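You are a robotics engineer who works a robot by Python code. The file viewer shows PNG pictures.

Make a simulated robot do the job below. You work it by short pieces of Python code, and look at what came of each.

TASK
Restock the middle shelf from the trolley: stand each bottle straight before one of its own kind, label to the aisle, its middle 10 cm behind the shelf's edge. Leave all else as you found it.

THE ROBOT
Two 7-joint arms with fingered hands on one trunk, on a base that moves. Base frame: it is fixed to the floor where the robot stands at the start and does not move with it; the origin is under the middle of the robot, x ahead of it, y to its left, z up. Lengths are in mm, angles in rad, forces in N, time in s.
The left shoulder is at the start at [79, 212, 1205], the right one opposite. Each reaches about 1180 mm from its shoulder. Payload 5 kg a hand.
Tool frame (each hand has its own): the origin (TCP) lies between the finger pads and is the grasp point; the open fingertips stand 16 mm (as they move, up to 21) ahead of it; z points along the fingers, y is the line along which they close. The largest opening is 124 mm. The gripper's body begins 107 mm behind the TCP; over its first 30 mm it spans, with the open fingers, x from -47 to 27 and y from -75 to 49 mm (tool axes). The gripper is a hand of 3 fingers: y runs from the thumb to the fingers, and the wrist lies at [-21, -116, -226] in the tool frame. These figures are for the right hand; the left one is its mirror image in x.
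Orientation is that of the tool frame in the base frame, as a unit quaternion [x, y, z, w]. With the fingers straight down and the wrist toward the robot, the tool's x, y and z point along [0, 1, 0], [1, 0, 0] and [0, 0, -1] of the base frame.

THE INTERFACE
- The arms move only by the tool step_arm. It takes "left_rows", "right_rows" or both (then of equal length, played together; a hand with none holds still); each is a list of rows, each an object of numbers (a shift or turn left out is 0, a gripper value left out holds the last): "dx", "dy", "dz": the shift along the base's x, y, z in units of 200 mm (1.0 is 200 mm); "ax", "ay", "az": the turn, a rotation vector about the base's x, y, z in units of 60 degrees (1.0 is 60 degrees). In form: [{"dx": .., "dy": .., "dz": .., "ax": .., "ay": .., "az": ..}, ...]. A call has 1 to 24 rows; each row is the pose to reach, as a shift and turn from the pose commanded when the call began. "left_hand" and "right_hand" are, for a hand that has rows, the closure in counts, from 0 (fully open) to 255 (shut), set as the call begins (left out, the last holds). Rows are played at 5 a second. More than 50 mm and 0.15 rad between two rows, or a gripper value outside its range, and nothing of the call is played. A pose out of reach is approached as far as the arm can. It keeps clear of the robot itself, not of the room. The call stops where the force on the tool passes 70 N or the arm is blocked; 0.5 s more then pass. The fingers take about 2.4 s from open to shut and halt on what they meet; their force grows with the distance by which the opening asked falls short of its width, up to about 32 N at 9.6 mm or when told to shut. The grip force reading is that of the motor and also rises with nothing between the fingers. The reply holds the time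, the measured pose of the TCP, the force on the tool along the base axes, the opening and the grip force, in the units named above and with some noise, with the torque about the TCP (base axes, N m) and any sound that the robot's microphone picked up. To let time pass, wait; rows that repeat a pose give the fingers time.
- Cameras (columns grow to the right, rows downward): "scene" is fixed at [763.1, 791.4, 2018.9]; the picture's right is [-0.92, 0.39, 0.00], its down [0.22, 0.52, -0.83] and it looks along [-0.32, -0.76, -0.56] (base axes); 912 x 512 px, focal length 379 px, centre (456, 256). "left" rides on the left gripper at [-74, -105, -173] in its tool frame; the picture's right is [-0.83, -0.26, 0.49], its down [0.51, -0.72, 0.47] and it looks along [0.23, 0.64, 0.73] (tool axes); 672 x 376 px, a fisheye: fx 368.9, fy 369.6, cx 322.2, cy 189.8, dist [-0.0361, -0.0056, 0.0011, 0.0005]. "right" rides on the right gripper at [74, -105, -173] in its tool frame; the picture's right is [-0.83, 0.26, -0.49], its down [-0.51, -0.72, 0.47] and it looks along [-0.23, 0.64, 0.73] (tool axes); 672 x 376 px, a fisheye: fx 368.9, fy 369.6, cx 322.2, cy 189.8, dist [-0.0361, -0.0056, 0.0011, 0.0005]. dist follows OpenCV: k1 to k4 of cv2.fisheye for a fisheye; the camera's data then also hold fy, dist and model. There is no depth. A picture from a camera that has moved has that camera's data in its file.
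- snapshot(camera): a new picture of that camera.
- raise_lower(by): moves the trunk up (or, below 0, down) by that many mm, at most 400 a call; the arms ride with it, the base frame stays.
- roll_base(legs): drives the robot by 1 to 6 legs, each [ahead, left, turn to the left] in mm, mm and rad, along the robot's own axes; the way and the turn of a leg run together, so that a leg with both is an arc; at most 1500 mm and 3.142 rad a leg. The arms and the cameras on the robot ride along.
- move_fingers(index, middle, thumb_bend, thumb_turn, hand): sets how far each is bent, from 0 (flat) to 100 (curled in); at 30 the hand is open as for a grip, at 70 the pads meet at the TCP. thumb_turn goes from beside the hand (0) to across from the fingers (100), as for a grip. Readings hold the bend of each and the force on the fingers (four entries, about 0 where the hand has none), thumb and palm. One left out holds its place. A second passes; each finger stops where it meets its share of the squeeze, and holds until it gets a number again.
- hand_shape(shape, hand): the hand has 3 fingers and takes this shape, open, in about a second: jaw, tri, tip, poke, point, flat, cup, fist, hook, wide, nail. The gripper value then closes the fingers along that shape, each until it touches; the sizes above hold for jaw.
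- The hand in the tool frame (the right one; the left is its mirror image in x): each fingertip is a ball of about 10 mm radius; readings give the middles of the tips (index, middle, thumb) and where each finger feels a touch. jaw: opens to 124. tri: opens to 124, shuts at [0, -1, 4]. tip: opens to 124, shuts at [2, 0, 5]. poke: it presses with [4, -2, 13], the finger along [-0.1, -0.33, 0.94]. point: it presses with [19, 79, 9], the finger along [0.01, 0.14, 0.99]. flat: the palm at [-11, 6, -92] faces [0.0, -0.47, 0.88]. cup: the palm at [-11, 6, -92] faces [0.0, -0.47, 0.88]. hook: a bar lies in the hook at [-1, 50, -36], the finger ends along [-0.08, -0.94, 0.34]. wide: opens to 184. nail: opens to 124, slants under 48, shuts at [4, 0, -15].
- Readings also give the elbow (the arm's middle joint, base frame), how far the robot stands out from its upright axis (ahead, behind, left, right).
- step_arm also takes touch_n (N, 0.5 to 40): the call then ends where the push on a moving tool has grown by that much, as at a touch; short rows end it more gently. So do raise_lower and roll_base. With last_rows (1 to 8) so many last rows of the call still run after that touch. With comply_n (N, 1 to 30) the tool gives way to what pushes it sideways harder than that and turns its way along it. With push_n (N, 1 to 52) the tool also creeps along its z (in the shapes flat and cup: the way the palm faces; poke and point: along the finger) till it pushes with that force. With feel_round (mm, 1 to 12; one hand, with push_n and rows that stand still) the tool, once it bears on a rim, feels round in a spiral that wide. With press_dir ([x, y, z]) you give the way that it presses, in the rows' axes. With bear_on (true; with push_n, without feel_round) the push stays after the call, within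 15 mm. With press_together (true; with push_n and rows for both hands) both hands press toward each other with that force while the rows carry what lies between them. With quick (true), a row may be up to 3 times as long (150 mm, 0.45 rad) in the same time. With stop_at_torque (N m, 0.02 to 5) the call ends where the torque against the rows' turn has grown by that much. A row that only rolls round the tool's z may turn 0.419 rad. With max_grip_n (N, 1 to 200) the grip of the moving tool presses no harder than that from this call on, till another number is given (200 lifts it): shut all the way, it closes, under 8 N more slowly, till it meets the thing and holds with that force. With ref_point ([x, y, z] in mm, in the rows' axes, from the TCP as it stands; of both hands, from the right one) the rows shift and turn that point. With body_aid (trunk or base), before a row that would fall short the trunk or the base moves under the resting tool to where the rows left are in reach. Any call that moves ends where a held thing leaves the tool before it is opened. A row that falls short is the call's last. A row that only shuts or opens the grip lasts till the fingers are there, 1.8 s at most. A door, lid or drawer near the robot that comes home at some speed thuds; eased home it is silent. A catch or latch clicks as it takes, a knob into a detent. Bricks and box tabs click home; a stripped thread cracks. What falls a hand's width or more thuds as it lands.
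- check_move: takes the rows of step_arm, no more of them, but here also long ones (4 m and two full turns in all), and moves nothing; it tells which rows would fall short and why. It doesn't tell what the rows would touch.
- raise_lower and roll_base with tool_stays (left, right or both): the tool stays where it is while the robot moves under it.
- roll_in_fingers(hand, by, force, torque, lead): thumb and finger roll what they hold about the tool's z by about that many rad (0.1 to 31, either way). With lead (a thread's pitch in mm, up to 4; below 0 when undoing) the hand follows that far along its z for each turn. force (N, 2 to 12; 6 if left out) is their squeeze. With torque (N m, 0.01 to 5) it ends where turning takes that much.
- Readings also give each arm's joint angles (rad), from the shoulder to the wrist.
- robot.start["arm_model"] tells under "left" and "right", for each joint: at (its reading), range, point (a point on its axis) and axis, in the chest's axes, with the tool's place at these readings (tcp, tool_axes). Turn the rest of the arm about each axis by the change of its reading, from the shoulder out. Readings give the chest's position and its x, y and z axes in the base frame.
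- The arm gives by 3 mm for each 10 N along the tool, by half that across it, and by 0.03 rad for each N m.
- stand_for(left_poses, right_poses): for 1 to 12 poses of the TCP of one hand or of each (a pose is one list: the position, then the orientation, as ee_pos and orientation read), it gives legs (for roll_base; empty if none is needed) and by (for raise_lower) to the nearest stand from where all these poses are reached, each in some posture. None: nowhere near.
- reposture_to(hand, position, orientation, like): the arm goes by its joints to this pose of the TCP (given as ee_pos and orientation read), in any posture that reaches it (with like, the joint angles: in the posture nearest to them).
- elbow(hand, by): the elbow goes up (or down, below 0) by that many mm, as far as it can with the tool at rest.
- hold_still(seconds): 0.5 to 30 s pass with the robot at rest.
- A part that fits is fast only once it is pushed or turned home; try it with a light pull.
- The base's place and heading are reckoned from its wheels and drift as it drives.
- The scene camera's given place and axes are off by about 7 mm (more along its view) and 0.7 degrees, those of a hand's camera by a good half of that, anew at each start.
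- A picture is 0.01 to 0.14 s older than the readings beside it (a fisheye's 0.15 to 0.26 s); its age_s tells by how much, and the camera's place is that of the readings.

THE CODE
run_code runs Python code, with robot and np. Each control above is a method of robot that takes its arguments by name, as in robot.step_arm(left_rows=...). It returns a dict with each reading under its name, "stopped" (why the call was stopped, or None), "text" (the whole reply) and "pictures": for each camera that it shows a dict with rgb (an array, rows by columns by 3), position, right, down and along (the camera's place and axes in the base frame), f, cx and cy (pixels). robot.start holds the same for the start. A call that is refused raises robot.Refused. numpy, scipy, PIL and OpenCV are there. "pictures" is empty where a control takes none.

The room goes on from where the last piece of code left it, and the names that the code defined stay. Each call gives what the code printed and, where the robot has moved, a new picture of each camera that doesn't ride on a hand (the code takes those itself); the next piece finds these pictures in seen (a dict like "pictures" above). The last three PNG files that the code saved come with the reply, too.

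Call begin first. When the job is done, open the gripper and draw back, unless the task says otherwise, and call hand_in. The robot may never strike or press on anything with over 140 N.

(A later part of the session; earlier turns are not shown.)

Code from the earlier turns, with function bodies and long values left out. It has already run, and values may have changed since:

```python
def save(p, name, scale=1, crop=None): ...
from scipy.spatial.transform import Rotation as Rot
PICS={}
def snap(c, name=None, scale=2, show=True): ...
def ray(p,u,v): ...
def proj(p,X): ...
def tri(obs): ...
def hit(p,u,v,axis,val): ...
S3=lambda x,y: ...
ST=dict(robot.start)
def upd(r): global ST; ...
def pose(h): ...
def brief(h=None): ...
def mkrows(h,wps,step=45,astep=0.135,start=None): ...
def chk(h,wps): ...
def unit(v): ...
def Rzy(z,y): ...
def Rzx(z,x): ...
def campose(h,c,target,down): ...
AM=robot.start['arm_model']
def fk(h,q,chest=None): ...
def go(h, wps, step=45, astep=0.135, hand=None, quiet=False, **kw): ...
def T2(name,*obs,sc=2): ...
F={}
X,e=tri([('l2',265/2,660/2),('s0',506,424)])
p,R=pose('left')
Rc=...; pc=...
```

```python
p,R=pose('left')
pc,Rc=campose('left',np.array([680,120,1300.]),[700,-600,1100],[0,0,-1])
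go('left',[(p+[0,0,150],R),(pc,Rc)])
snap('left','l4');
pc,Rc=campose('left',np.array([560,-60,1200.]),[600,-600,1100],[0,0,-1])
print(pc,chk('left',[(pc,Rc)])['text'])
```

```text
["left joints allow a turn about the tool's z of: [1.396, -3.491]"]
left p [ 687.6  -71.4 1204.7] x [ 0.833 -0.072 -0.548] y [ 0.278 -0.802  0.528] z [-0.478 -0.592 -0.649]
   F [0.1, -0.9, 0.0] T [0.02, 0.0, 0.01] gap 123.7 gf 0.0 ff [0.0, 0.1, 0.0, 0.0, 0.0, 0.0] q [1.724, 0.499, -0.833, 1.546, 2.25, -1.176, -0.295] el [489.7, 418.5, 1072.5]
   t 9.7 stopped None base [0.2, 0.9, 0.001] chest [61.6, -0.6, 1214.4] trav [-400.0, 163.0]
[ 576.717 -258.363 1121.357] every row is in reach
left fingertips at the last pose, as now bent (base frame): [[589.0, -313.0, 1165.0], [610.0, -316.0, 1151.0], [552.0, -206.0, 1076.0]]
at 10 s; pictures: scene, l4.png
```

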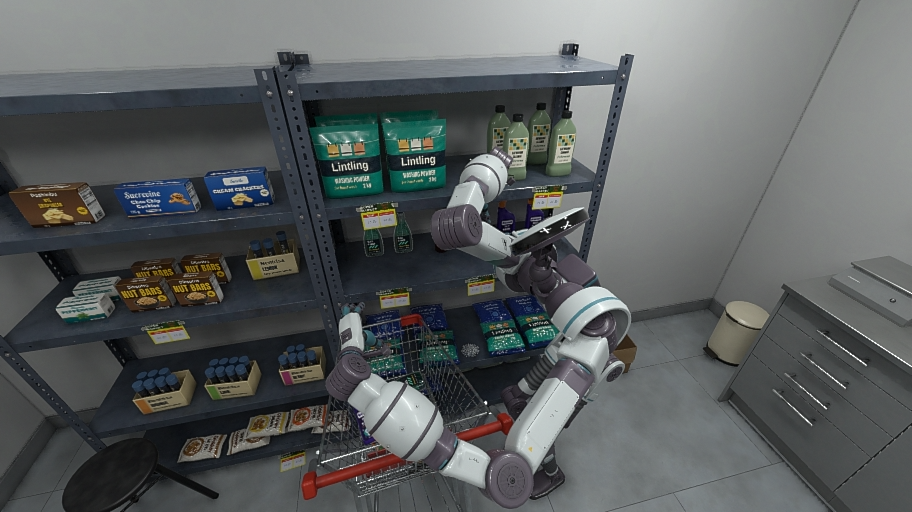

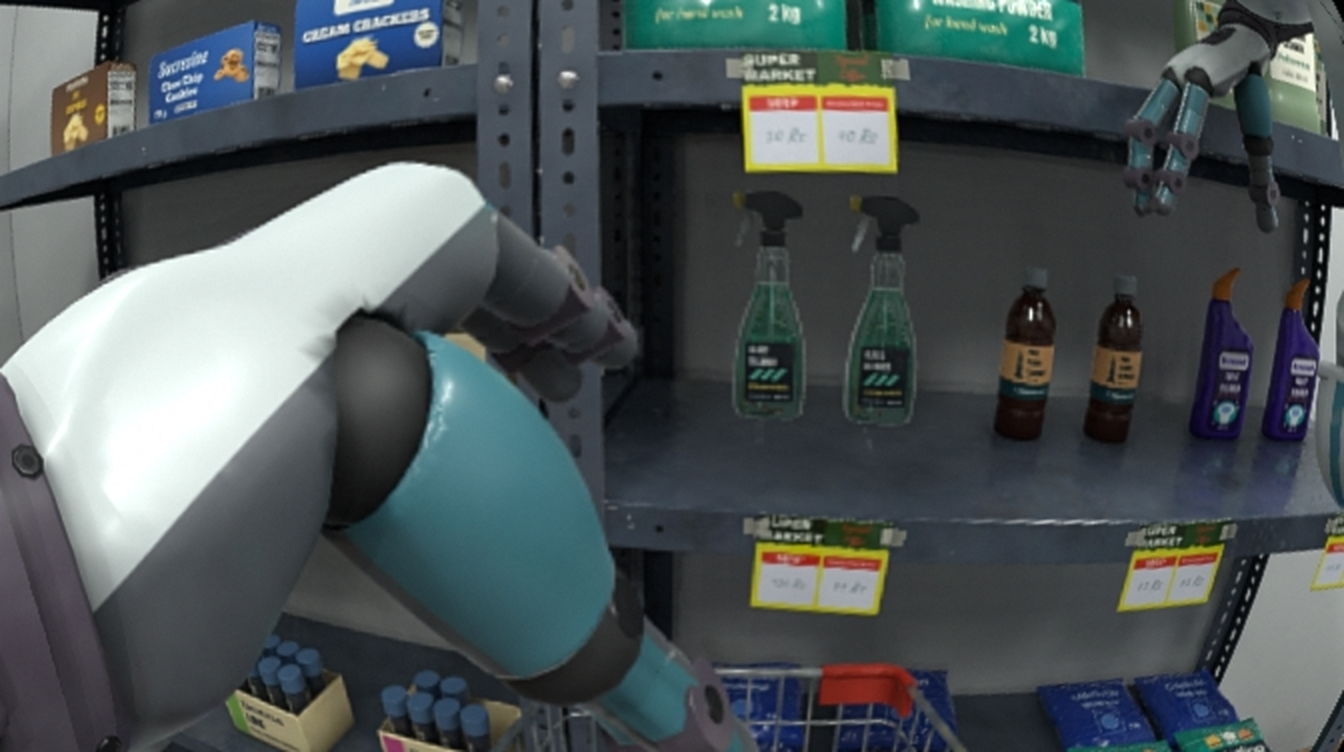

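```python
r=upd(robot.elbow(hand='left',by=200)); brief('left')
pc,Rc=campose('left',np.array([580,-60,1230.]),[620,-600,1100],[0,0,-1])
print(pc,chk('left',[(pc,Rc)])['text'])
go('left',[(pc,Rc)])
snap('left','l5');
```

```text
left p [ 687.6  -71.6 1204.3] x [ 0.833 -0.07  -0.549] y [ 0.28  -0.802  0.527] z [-0.477 -0.593 -0.649]
   F [0.1, -0.5, 0.6] T [0.01, 0.0, 0.0] gap 123.7 gf 0.2 ff [0.1, 0.0, 0.0, 0.1, 0.0, 0.0] q [2.136, 0.654, -1.503, 1.546, 2.852, -0.941, -0.696] el [479.9, 473.6, 1228.8]
   t 11.5 stopped None base [0.1, 0.9, 0.001] chest [60.4, 0.3, 1218.7] trav [-400.0, 163.0]
[ 596.389 -253.929 1140.922] every row is in reach
left fingertips at the last pose, as now bent (base frame): [[609.0, -310.0, 1182.0], [630.0, -313.0, 1168.0], [572.0, -199.0, 1099.0]]
["left joints allow a turn about the tool's z of: [2.793, -1.745]"]
left p [ 597.1 -253.8 1140.7] x [ 0.836 -0.049 -0.547] y [ 0.315 -0.773  0.551] z [-0.45  -0.633 -0.63 ]
   F [-0.4, -1.4, 1.0] T [0.02, -0.04, -0.02] gap 123.7 gf 0.0 ff [0.0, 0.0, 0.0, 0.0, 0.0, 0.1] q [1.901, 0.438, -1.328, 1.749, 2.354, -0.588, -0.332] el [521.0, 380.1, 1131.3]
   t 13.7 stopped None base [0.2, 0.9, 0.001] chest [62.5, 1.1, 1215.1] trav [-400.0, 163.0]
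at 14 s; pictures: scene, l5.png
```

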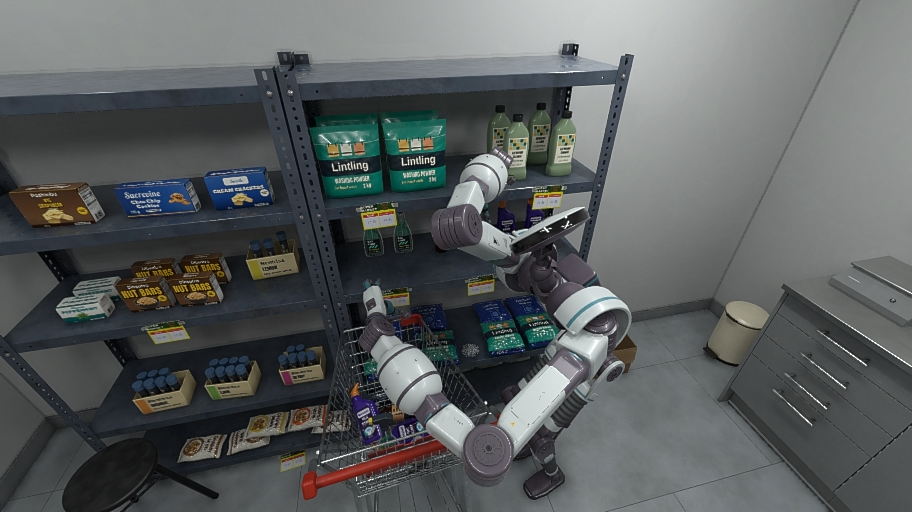

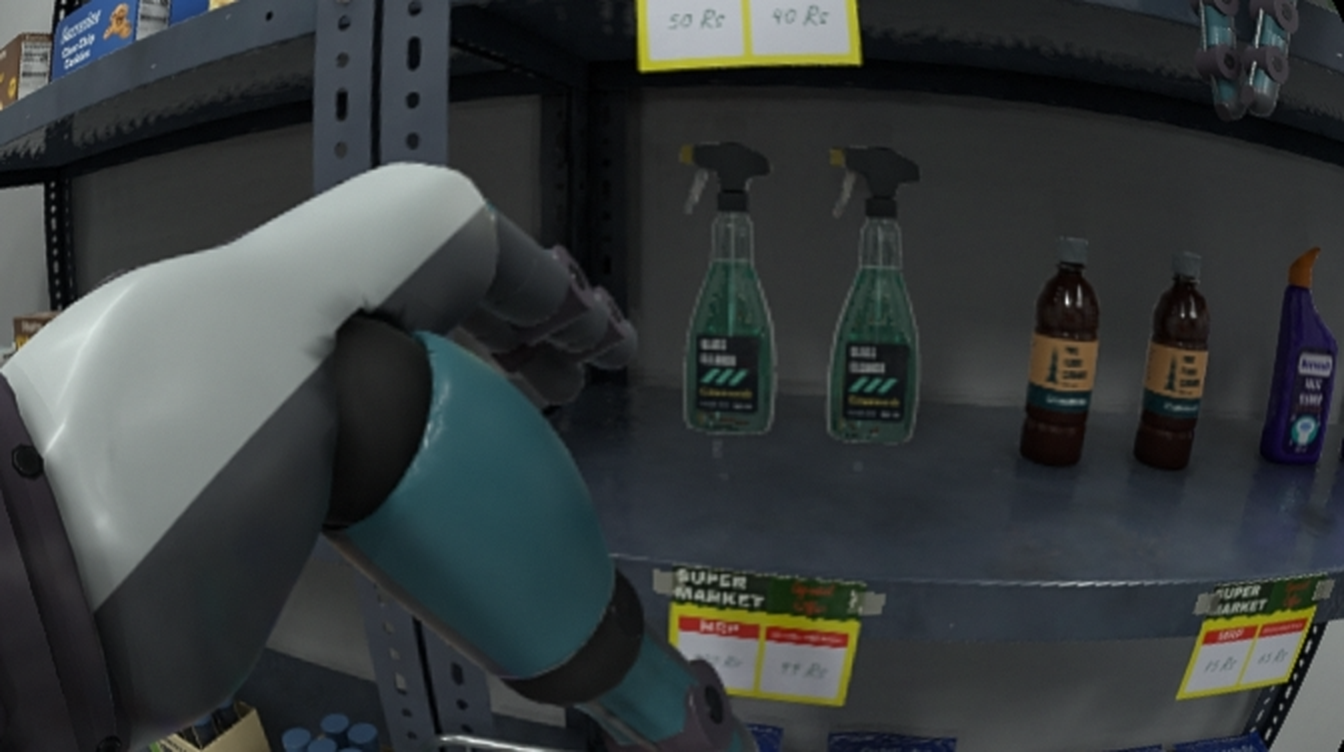

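```python
def T3(name,*obs):
    X,e=tri([(n,(u+.5)/sc-.5+ox,(v+.5)/sc-.5+oy) for n,u,v,sc,ox,oy in obs]); print(name,X.round(1),e.round(1)); return X
L=lambda n,u,v:(n,u,v,2,0,0); S=lambda u,v:('s0',u,v,4,300,170)
T3('uptag BL',L('l4',746,171),L('l5',640,71),S(256,239))
T3('uptag BR',L('l4',897,172),L('l5',861,65),S(388,220))
T3('tag1 TL',L('l4',756,544),L('l5',671,603),S(319,504))
T3('tag1 TR',L('l4',888,550),L('l5',859,621),S(437,488))
T3('tag2 TL',L('l4',1135,551),L('l5',1202,622),S(670,455))
T3('tag2 TR',L('l4',1223,546),L('l5',1315,606),S(777,434))
T3('tag2 BL',L('l4',1118,611),L('l5',1178,698),S(673,502))
T3('G1 stripes',L('l4',768,376),L('l5',724,377),S(295,306))
T3('G2 stripes',L('l4',881,381),L('l5',872,386),S(413,292))
T3('G1 collar',L('l4',773,238),L('l5',733,200))
T3('G2 collar',L('l4',889,243),L('l5',881,207))
T3('G1 top',L('l4',770,191),L('l5',728,142))
T3('B1 cap',L('l4',1037,277),L('l5',1073,250))
T3('B2 cap',L('l4',1126,285),L('l5',1187,265))
T3('P1 brand',L('l4',1235,362),L('l5',1316,363),S(829,210))
T3('P2 brand',L('l4',1303,367),S(943,197))
T3('P1 tip',L('l4',1239,269),L('l5',1318,249))
T3('bolt',L('l4',568,78),S(76,183))
T3('hole mid',L('l4',658,528),S(212,518))
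```

```text
uptag BL [ 608.8 -469.9 1310.7] [4.  4.3 7.6]
uptag BR [ 487.1 -454.5 1314.8] [4.1 4.5 8. ]
tag1 TL [ 589.5 -454.4  995.4] [5.7 2.5 8.1]
tag1 TR [ 462.6 -464.5  974.4] [ 4.9  6.  10.2]
tag2 TL [ 196.2 -423.7  970.4] [4.4 2.8 4.7]
tag2 TR [  70.2 -404.6  973.6] [2.2 0.3 2.5]
tag2 BL [ 188.6 -428.   895.6] [3.8 0.3 3.8]
G1 stripes [ 548.8 -710.7 1079.2] [ 5.   5.4 10.4]
G2 stripes [ 412.  -701.  1074.5] [ 4.7  5.7 10.2]
G1 collar [ 546.8 -752.9 1237.7] [0.2 0.2]
G2 collar [ 408.1 -733.  1237.5] [1.5 1.5]
G1 top [ 551.2 -757.1 1293.5] [0.8 0.8]
B1 cap [ 219.7 -692.6 1211.4] [1.5 1.5]
B2 cap [  73.6 -688.2 1209.9] [0.5 0.5]
P1 brand [ -93.8 -607.7 1127.8] [3.  4.3 7.3]
P2 brand [-238.9 -579.1 1128.3] [6.1 6.1]
P1 tip [-121.5 -651.9 1251.1] [0.7 0.7]
bolt [ 750.5 -484.1 1391.3] [5.7 5.7]
hole mid [ 685.2 -471.4 1001.1] [3.4 3.4]
at 14 s; pictures: none, as the robot has not moved
```

```python
p,R=pose('left')
pc,Rc=campose('left',np.array([640,0,1420.]),[620,-600,1000],[0,0,-1])
print(pc,chk('left',[(pc,Rc)])['text'])
go('left',[(pc,Rc)])
snap('left','l6');
r=upd(robot.roll_base(legs=[[0,220,0]])); brief()
snap('left','l7'); snap('right','r1');
```

```text
[ 637.07  -148.469 1265.855] every row is in reach
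left fingertips at the last pose, as now bent (base frame): [[643.0, -217.0, 1283.0], [663.0, -217.0, 1269.0], [618.0, -81.0, 1247.0]]
["left joints allow a turn about the tool's z of: [1.571, -2.967]"]
left p [ 636.2 -149.4 1263.2] x [ 0.831  0.072 -0.551] y [ 0.231 -0.946  0.226] z [-0.505 -0.315 -0.803]
   F [-1.1, -0.3, -0.6] T [0.02, -0.03, -0.02] gap 123.7 gf 0.0 ff [0.1, 0.1, 0.1, 0.0, 0.1, 0.0] q [2.246, 0.463, -1.361, 1.527, 2.452, -1.107, -0.169] el [516.8, 394.1, 1275.9]
   t 15.1 stopped None base [0.1, 0.9, 0.001] chest [61.1, 0.7, 1212.1] trav [-400.0, 163.0]
left p [ 637.5   69.5 1263.2] x [ 0.832  0.07  -0.551] y [ 0.229 -0.947  0.227] z [-0.506 -0.315 -0.803]
   F [0.6, 0.5, -0.2] T [0.0, 0.01, -0.01] gap 123.7 gf 0.1 ff [0.0, 0.1, 0.0, 0.2, 0.0, 0.0] q [2.246, 0.463, -1.36, 1.525, 2.452, -1.108, -0.169] el [517.2, 614.6, 1278.9]
right p [ 229.9 -126.9 1310.4] x [0.001 1.    0.001] y [ 1.    -0.001 -0.001] z [-0.001  0.001 -1.   ]
   F [0.6, 0.5, 0.8] T [0.04, 0.03, 0.0] gap 123.7 gf 0.0 ff [0.0, 0.0, 0.0, 0.0, 0.0, 0.1] q [2.759, -0.41, 0.78, 2.475, 0.88, 2.012, 0.908] el [416.3, 177.4, 1501.9]
   t 17.8 stopped None base [-2.8, 222.0, -0.002] chest [63.0, 220.6, 1211.8] trav [-397.0, 166.0]
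at 18 s; pictures: scene, l6.png, l7.png, r1.png
```

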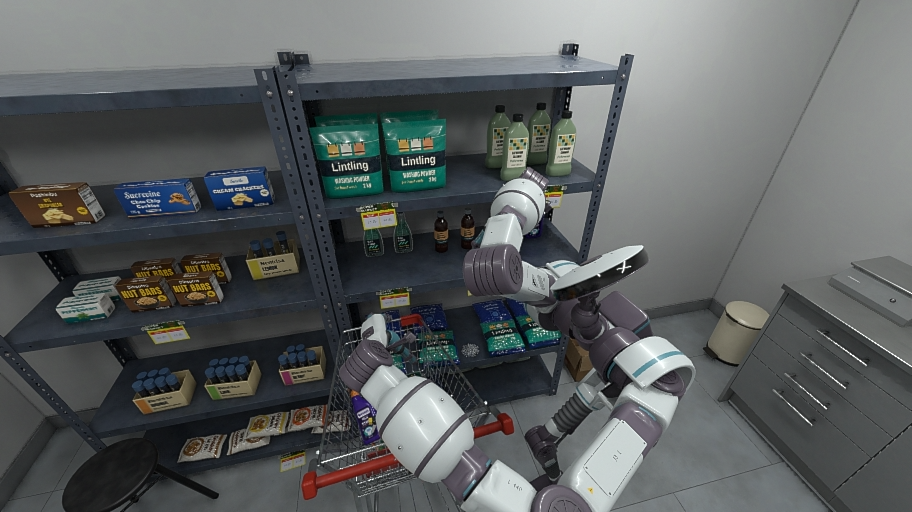

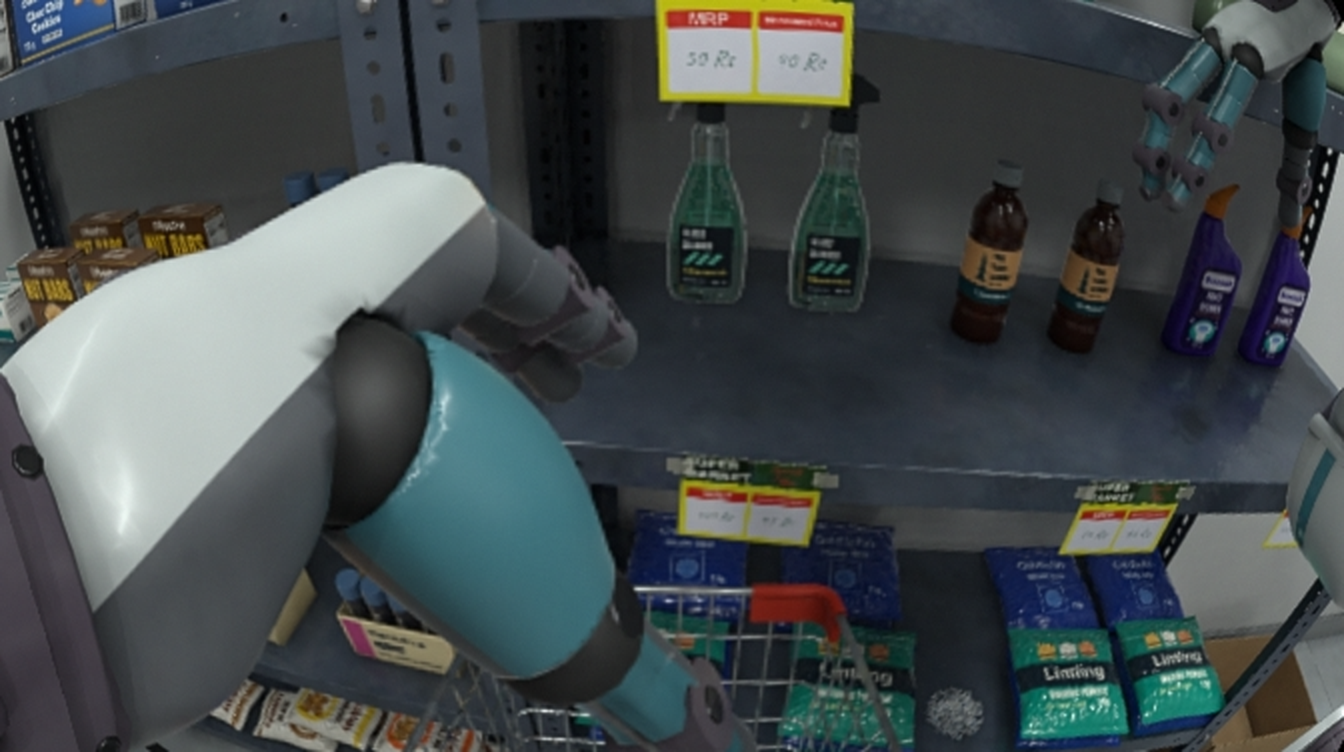

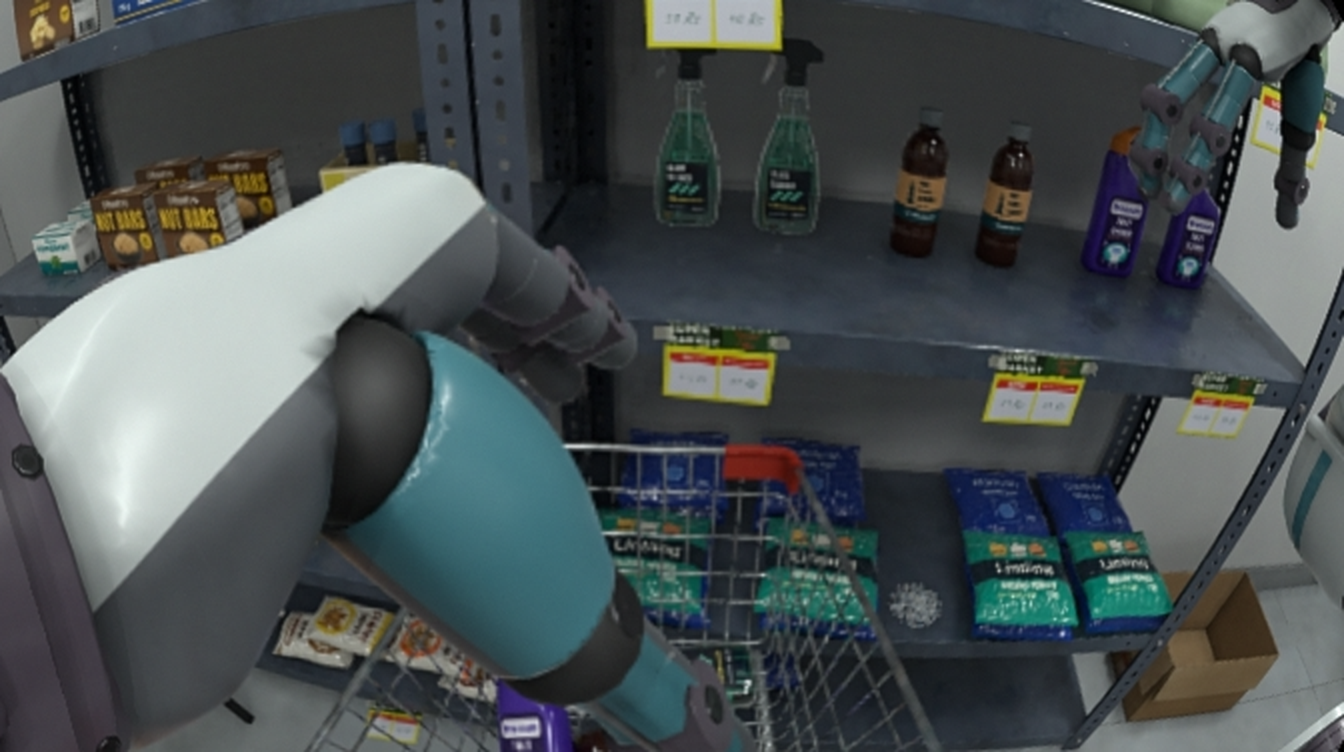

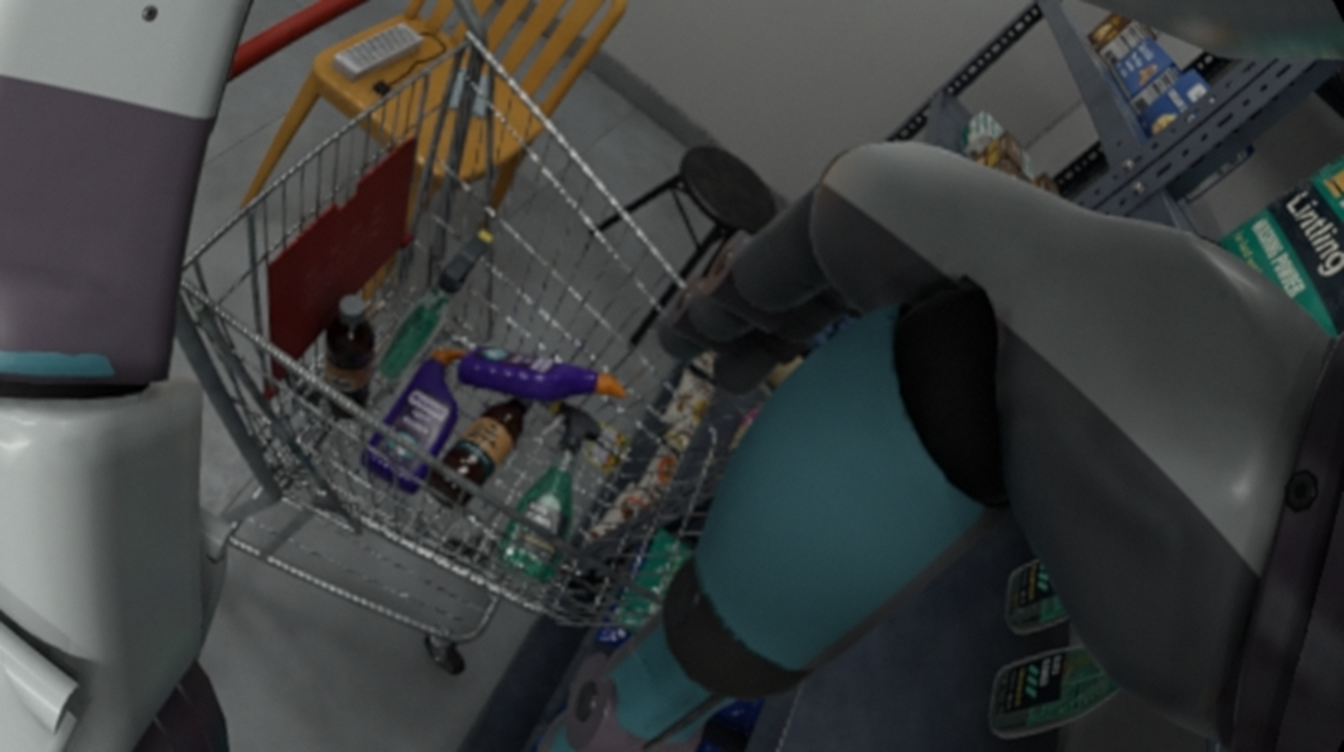

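```python
PICS['s1']=seen['scene']
for n,(u,v) in dict(cab=(720,398),cab2=(860,510),bin=(735,362),box=(590,380),post=(555,393),pic_bl=(560,511),pic_b=(700,511)).items(): print(n,hit('s1',u,v,2,0))
from scipy.optimize import least_squares
def ik(h,p,R,q0,w=0.02,chest=None,elb=None,we=0.0):
    lo,hi=np.array(AM[h]['range']).T; Rm=R.as_matrix()
    def f(q):
        pts,ax,t,T=fk(h,q,chest)
        r=[(t-p)/200,Rot.from_matrix(T@Rm.T).as_rotvec(),w*(q-q0)]
        if elb is not None: r.append(we*(pts[3]-elb)/200)
        return np.concatenate(r)
    s=least_squares(f,np.clip(q0,lo+.021,hi-.021),bounds=(lo+.02,hi-.02))
    return s.x,np.linalg.norm(s.fun[:6])
for q in ([0.6,0.15,0,2.3,0,0,0],[0.3,0.1,0.3,2.3,0,0.8,0],[0.3,0.1,0.3,2.3,0,-0.8,0],[0,0,0,0.1,0,0,0]):
    pts,ax,t,T=fk('right',q); print(q,pts[[1,3,5]],t,T.T,sep='\n')
```

```text
cab [-1284.965   100.338     0.   ]
cab2 [-1333.829   788.894     0.   ]
bin [-1634.387   -53.722    -0.   ]
box [-640.257 -317.331    0.   ]
post [-376.592 -323.9      0.   ]
pic_bl [-12.444 232.685   0.   ]
pic_b [-626.689  493.398    0.   ]
[0.6, 0.15, 0, 2.3, 0, 0, 0]
[[  80.024    8.88  1201.69 ]
 [ 152.831  -62.429  732.954]
 [ 484.304  -23.092 1024.291]]
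[ 688.573   17.542 1170.327]
[[ 0.013  0.989 -0.148]
 [-0.16   0.148  0.976]
 [ 0.987  0.011  0.16 ]]
[0.3, 0.1, 0.3, 2.3, 0, 0.8, 0]
[[  80.024    8.88  1201.69 ]
 [   9.081  -49.047  730.829]
 [ 398.959 -126.872  926.391]]
[ 509.075  -98.019 1153.869]
[[ 0.269  0.95  -0.157]
 [-0.586  0.291  0.756]
 [ 0.764 -0.111  0.635]]
[0.3, 0.1, 0.3, 2.3, 0, -0.8, 0]
[[  80.024    8.88  1201.69 ]
 [   9.081  -49.047  730.829]
 [ 398.959 -126.872  926.391]]
[ 622.233 -185.38   819.471]
[[ 0.269  0.95  -0.157]
 [ 0.781 -0.12   0.613]
 [ 0.564 -0.288 -0.774]]
[0, 0, 0, 0.1, 0, 0, 0]
[[  80.024    8.88  1201.69 ]
 [-127.117    9.467  769.033]
 [-340.566   10.197  380.78 ]]
[-482.122   31.818  170.543]
[[ 0.001  1.     0.001]
 [ 0.483 -0.    -0.876]
 [-0.876  0.002 -0.483]]
at 18 s; pictures: none, as the robot has not moved
```

```python
r=upd(robot.roll_base(legs=[[-420,130,0]])); brief()
q=np.array([0.75,0.2,0.1,2.35,0,0,0])
pts,ax,t,T=fk('right',q); print(pts[[1,3,5]],t,T.T)
q0=np.array(ST['right_joint angles'])
for s_ in np.linspace(0,1,9):
    pts,ax,t,T=fk('right',q0+(q-q0)*s_); print(pts[3],pts[5],t)
```

```text
left p [ 202.3  204.2 1263.5] x [ 0.832  0.07  -0.551] y [ 0.232 -0.945  0.23 ] z [-0.505 -0.319 -0.802]
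   F [-0.5, -0.2, -0.3] T [0.0, -0.02, 0.01] gap 123.7 gf 0.1 ff [0.0, 0.0, 0.1, 0.1, 0.1, 0.0] q [2.246, 0.463, -1.36, 1.525, 2.452, -1.108, -0.169] el [84.8, 747.0, 1275.0]
right p [-203.2    6.7 1312.4] x [-0.003  1.     0.   ] y [1.    0.003 0.   ] z [ 0.  0. -1.]
   F [-0.3, 0.7, -0.6] T [-0.01, -0.02, -0.02] gap 123.7 gf 0.1 ff [0.0, 0.0, 0.1, 0.0, 0.0, 0.0] q [2.759, -0.41, 0.78, 2.475, 0.88, 2.012, 0.908] el [-18.0, 311.2, 1499.1]
   t 21.0 stopped None base [-433.8, 351.5, -0.001] chest [-371.8, 352.1, 1212.6] trav [-397.0, 166.0]
[[-354.152  140.422 1202.718]
 [-212.738   41.886  755.048]
 [  51.131   65.84  1110.175]] [ 222.486   95.27  1295.865] [[ 0.141  0.975 -0.17 ]
 [-0.35   0.21   0.913]
 [ 0.926 -0.069  0.371]]
[ -17.735  308.456 1500.562] [-317.614  -15.713 1536.693] [-201.89     5.694 1311.173]
[  54.739  275.993 1413.789] [-257.935  -14.548 1532.694] [-260.37   -40.352 1279.637]
[ 102.319  242.978 1308.728] [-195.328  -10.039 1517.787] [-323.783  -64.916 1305.188]
[ 120.449  209.565 1193.079] [-131.582   -2.438 1489.474] [-352.252  -66.013 1380.05 ]
[ 107.041  175.909 1075.6  ] [ -69.883    7.891 1445.438] [-316.918  -45.979 1473.407]
[ 62.683 142.162 965.311] [ -14.844   20.479 1384.232] [-212.005  -10.959 1541.865]
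[ -9.412 108.476 870.68 ] [  27.787   34.766 1305.991] [ -58.485   30.372 1545.254]
[-103.683   75.001  798.861] [  51.743   50.117 1213.031] [ 102.287   68.567 1461.655]
[-212.738   41.886  755.048] [  51.131   65.84  1110.175] [ 222.486   95.27  1295.865]
at 21 s; pictures: scene
```

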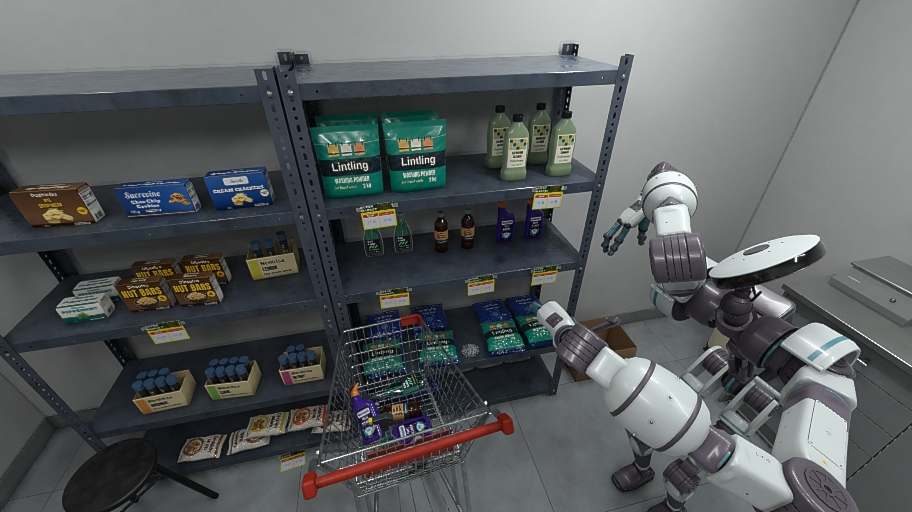

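```python
PICS['s2']=seen['scene']; save(seen['scene'],'s2a.png',4,(320,190,600,320)); save(seen['scene'],'s2b.png',5,(300,310,520,510))
q=np.array([0.9,0.15,0.0,2.4,0,0.5,0])
pts,ax,t,T=fk('right',q); print(pts[[1,3,5]],t,T.T)
try:
    r=upd(robot.reposture_to(hand='right',position=t.tolist(),orientation=Rot.from_matrix(T).as_quat().tolist(),like=q.tolist())); brief()
except robot.Refused as e: print('refused',e)
```

```text
[[-354.152  140.422 1202.718]
 [-145.479   69.058  776.715]
 [  45.768  114.597 1173.788]] [  56.275  170.392 1421.752] [[ 0.054  0.989 -0.139]
 [-0.871  0.115  0.478]
 [ 0.489  0.095  0.867]]
refused it found no way there; nothing moved
at 21 s; pictures: scene, s2a.png, s2b.png
```

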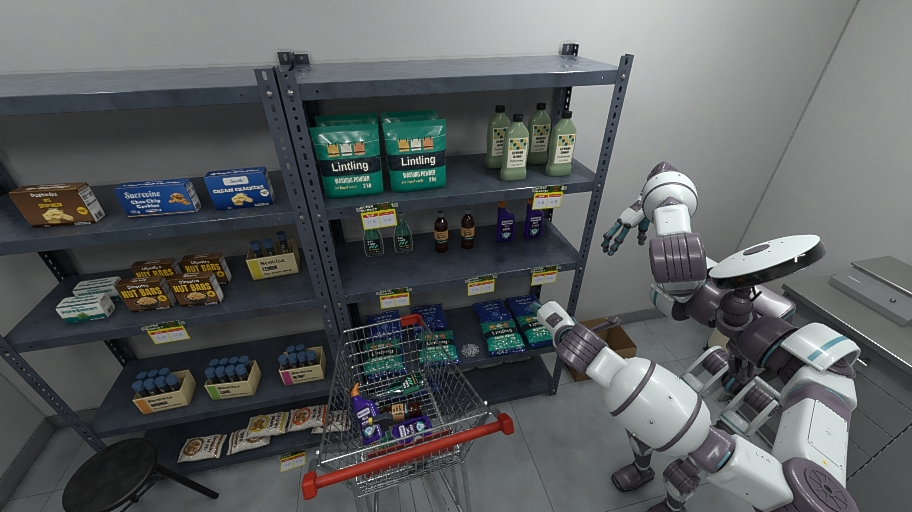

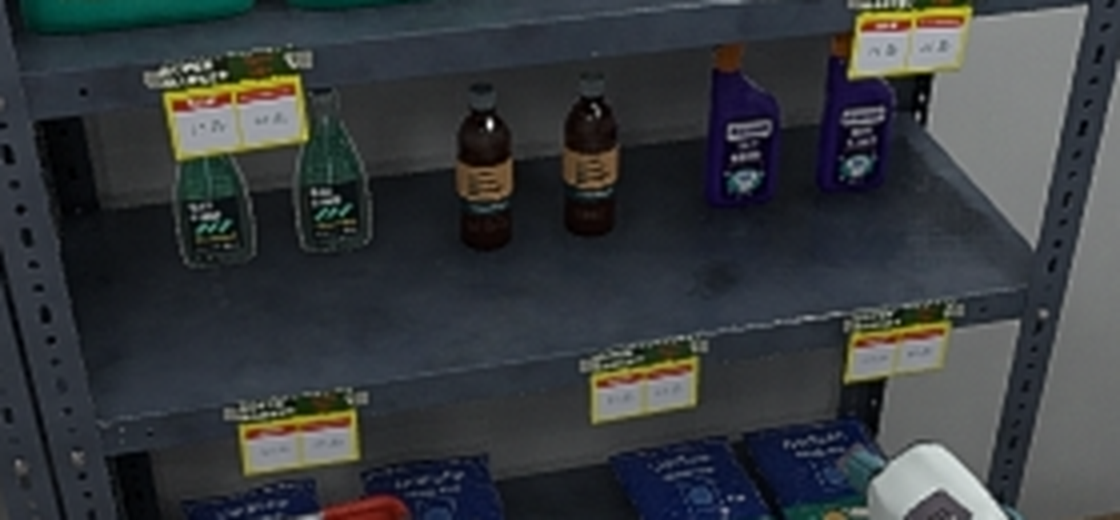

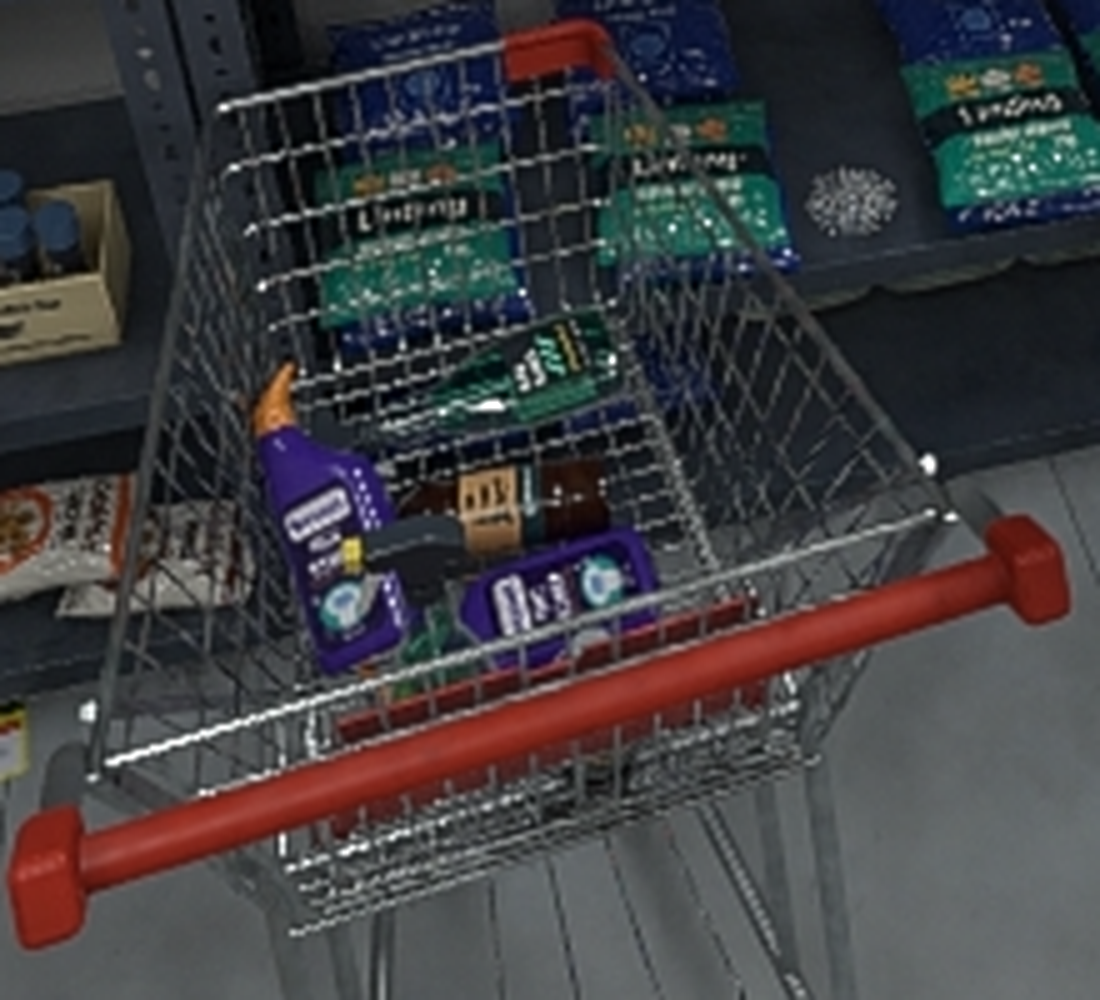

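```python
p,R=pose('left')
go('left',[(p+[30,190,30],R)])
def repq(h,q):
    pts,ax,t,T=fk(h,np.array(q))
    try:
        r=upd(robot.reposture_to(hand=h,position=t.tolist(),orientation=Rot.from_matrix(T).as_quat().tolist(),like=list(map(float,q)))); brief(h); return True
    except robot.Refused as e: print('refused',e); return False
q=np.array([0.9,0.2,0.0,2.3,0,0.5,0])
q0=np.array(ST['right_joint angles'])
for s_ in (0.25,0.5,0.75,1):
    if not repq('right',q0+(q-q0)*s_): break
```

```text
["left joints allow a turn about the tool's z of: [1.222, -2.793]"]
left p [ 231.8  395.2 1290.6] x [ 0.833  0.07  -0.549] y [ 0.233 -0.944  0.234] z [-0.502 -0.323 -0.802]
   F [-0.1, -0.1, -0.8] T [-0.02, 0.01, 0.02] gap 123.7 gf 0.0 ff [0.1, 0.0, 0.0, 0.1, 0.0, 0.1] q [2.227, 0.703, -1.283, 1.477, 2.534, -1.374, -0.295] el [25.6, 843.8, 1268.5]
   t 22.5 stopped None base [-433.9, 351.6, -0.001] chest [-373.7, 352.2, 1213.2] trav [-397.0, 166.0]
refused it found no way there; nothing moved
at 22 s; pictures: scene
```

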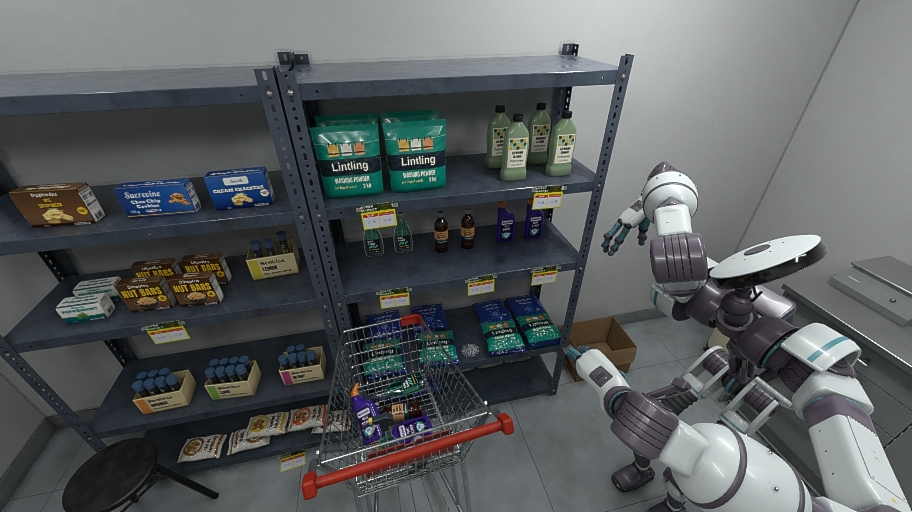

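```python
p,R=pose('right')
R2=Rot.from_rotvec([0,-0.7,0])*R
print(R2.as_matrix().T)
print(chk('right',[(p+[280,0,-120],R2)])['text'])
go('right',[(p+[280,0,-120],R2)])
```

```text
[[-0.002  1.    -0.002]
 [ 0.765  0.003  0.644]
 [ 0.644  0.    -0.765]]
right hand would fall short: row 1 (row 1: joint 2, 4, 6 at its end (1 is at the shoulder); short by 303.0 mm and 0.698 rad; the last pose is in reach with the trunk moved by -200.0 mm; with body_aid the robot looks for a place from which the rows are in reach)
right fingertips at the last pose, as now bent (base frame): [[135.0, 14.0, 1234.0], [137.0, -11.0, 1234.0], [25.0, 5.0, 1143.0]]
['right hand out of reach, approached as far as the arm can: row 1 (row 1: joint 2, 4, 6 at its end (1 is at the shoulder); short by 40.0 mm and 0.087 rad)', "right joints allow a turn about the tool's z of: [0.175, 0.0]"]
right p [-199.3    2.9 1310.5] x [-0.003  1.    -0.004] y [1.    0.003 0.007] z [ 0.007 -0.004 -1.   ]
   F [-0.5, 0.2, 0.0] T [0.01, 0.02, 0.0] gap 123.7 gf 0.1 ff [0.0, 0.0, 0.0, 0.0, 0.0, 0.0] q [2.758, -0.408, 0.784, 2.48, 0.89, 2.011, 0.904] el [-17.2, 307.8, 1499.7]
   t 23.2 stopped None base [-433.9, 351.5, -0.001] chest [-371.3, 351.8, 1211.8] trav [-397.0, 166.0]
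at 23 s; pictures: scene
```

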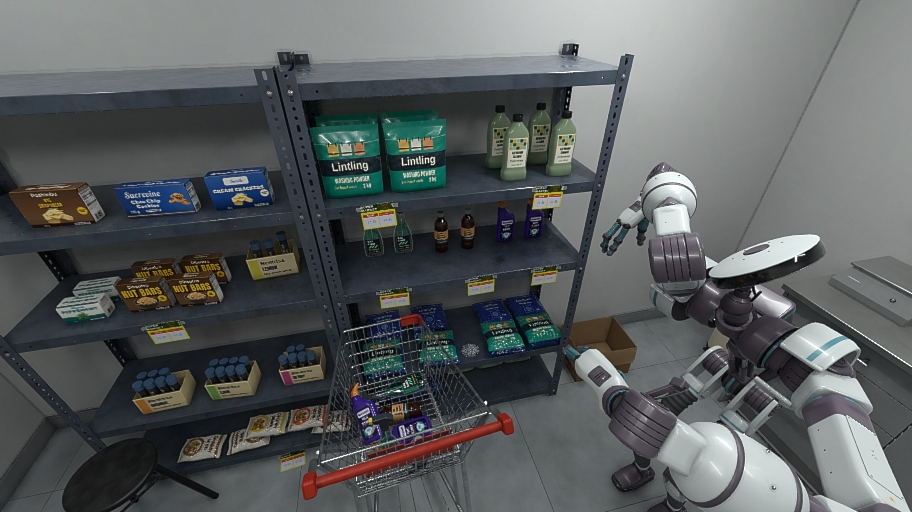

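```python
def qpath(h,q1,n=10):
    q0=np.array(ST[h+'_joint angles']); out=[]
    for s_ in np.linspace(0,1,n+1)[1:]:
        pts,ax,t,T=fk(h,q0+(np.array(q1)-q0)*s_); out.append((t,Rot.from_matrix(T)))
    return out
q1=[2.45,-0.25,0.6,2.1,0.8,1.6,0.8]
w=qpath('right',q1,6); print([a for a,b in w]); print(fk('right',q1)[0])
print(chk('right',w)['text'])
```

```text
[array([-212.923,  -24.818, 1318.54 ]), array([-226.165,  -52.02 , 1334.106]), array([-238.195,  -77.161, 1354.974]), array([-247.841,  -99.841, 1381.005]), array([-253.906, -119.707, 1411.821]), array([-255.215, -136.466, 1446.792])]
[[-353.784  223.824 1201.837]
 [-353.675  140.124 1201.829]
 [-223.522  175.792 1250.573]
 [  74.556  239.279 1393.935]
 [  15.818  152.614 1495.421]
 [-162.694  -26.944 1656.915]
 [-173.215  -55.108 1610.902]]
every row is in reach
right fingertips at the last pose, as now bent (base frame): [[-211.0, -151.0, 1390.0], [-209.0, -173.0, 1401.0], [-304.0, -113.0, 1492.0]]
at 23 s; pictures: scene
```

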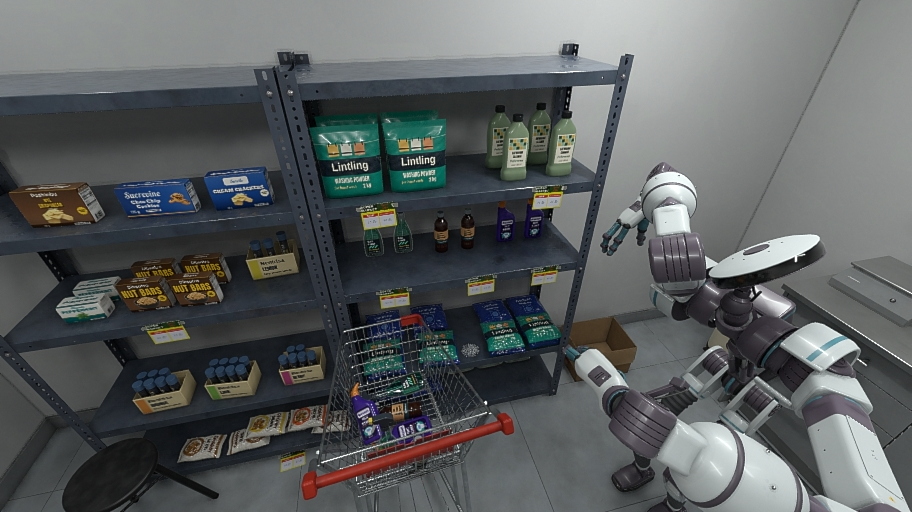

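```python
q1=[2.0,-0.15,0.3,2.15,0.6,1.5,0.8]
w=qpath('right',q1,8); print(np.array([a for a,b in w])); print(fk('right',q1)[0])
t=chk('right',w)['text']; print(t)
if t.startswith('every'): go('right',w)
```

```text
[[-215.681  -16.72  1308.635]
 [-232.515  -34.219 1315.626]
 [-248.243  -47.895 1329.412]
 [-260.897  -57.21  1349.768]
 [-268.5    -61.703 1375.953]
 [-269.189  -61.014 1406.692]
 [-261.357  -54.9   1440.193]
 [-243.79   -43.258 1474.204]]
[[-353.784  223.824 1201.837]
 [-353.675  140.124 1201.829]
 [-212.426  161.76  1188.827]
 [ 121.981  201.67  1192.604]
 [  93.605  154.314 1327.557]
 [ -35.144   56.135 1580.489]
 [ -73.711   27.137 1554.167]]
every row is in reach
right fingertips at the last pose, as now bent (base frame): [[-239.0, -79.0, 1411.0], [-236.0, -99.0, 1426.0], [-255.0, 3.0, 1528.0]]
["right joints allow a turn about the tool's z of: [3.316, -4.189]"]
right p [-242.2  -40.9 1471.5] x [-0.14   0.762 -0.632] y [ 0.134 -0.617 -0.775] z [-0.981 -0.194 -0.016]
   F [0.6, -0.9, 0.8] T [0.01, -0.02, 0.04] gap 123.8 gf 0.0 ff [0.1, 0.0, 0.0, 0.1, 0.1, 0.1] q [1.936, 0.145, 0.108, 2.15, 0.738, 1.707, 0.557] el [119.5, 67.0, 1164.8]
   t 26.9 stopped None base [-433.9, 351.5, -0.001] chest [-372.0, 352.5, 1211.2] trav [-397.0, 166.0]
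at 27 s; pictures: scene
```

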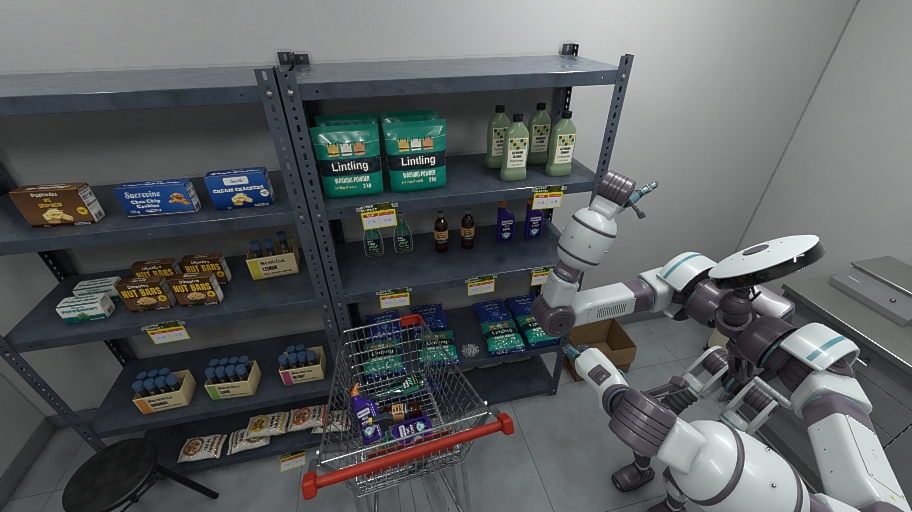

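```python
q1=[0.95,0.15,0.0,2.3,0,0.3,0]
w=qpath('right',q1,12); print(np.array([a for a,b in w])); print(fk('right',q1)[0])
t=chk('right',w)['text']; print(t)
if t.startswith('every'): go('right',w)
snap('right','r2');
```

```text
[[-239.945  -23.542 1486.847]
 [-229.974   -4.006 1503.36 ]
 [-212.556   17.082 1519.546]
 [-187.65    38.972 1533.648]
 [-155.656   60.9   1543.947]
 [-117.39    82.113 1548.851]
 [ -74.042  101.898 1546.989]
 [ -27.122  119.601 1537.281]
 [  21.627  134.652 1518.999]
 [  70.308  146.578 1491.806]
 [ 116.963  155.019 1455.771]
 [ 159.67   159.74  1411.369]]
[[-354.487  224.522 1201.252]
 [-354.37   140.822 1201.268]
 [-295.515  119.451 1072.18 ]
 [-125.375   69.541  785.869]
 [ -35.356   79.816  900.09 ]
 [  86.269  109.947 1172.979]
 [  92.672  116.962 1227.113]]
every row is in reach
right fingertips at the last pose, as now bent (base frame): [[111.0, 179.0, 1462.0], [109.0, 154.0, 1466.0], [212.0, 149.0, 1364.0]]
["right joints allow a turn about the tool's z of: [1.047, -1.571]"]
right p [ 157.3  159.6 1411.1] x [ 0.068  0.989 -0.135] y [-0.722  0.142  0.677] z [0.689 0.051 0.723]
   F [0.2, -0.1, -0.2] T [0.01, 0.0, -0.01] gap 123.8 gf 0.1 ff [0.0, 0.0, 0.0, 0.1, 0.0, 0.0] q [0.946, 0.227, -0.045, 2.306, 0.298, 0.316, -0.29] el [-125.8, 34.7, 789.4]
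   t 32.2 stopped None base [-433.9, 351.5, -0.001] chest [-371.5, 352.2, 1211.6] trav [-397.0, 166.0]
at 32 s; pictures: scene, r2.png
```

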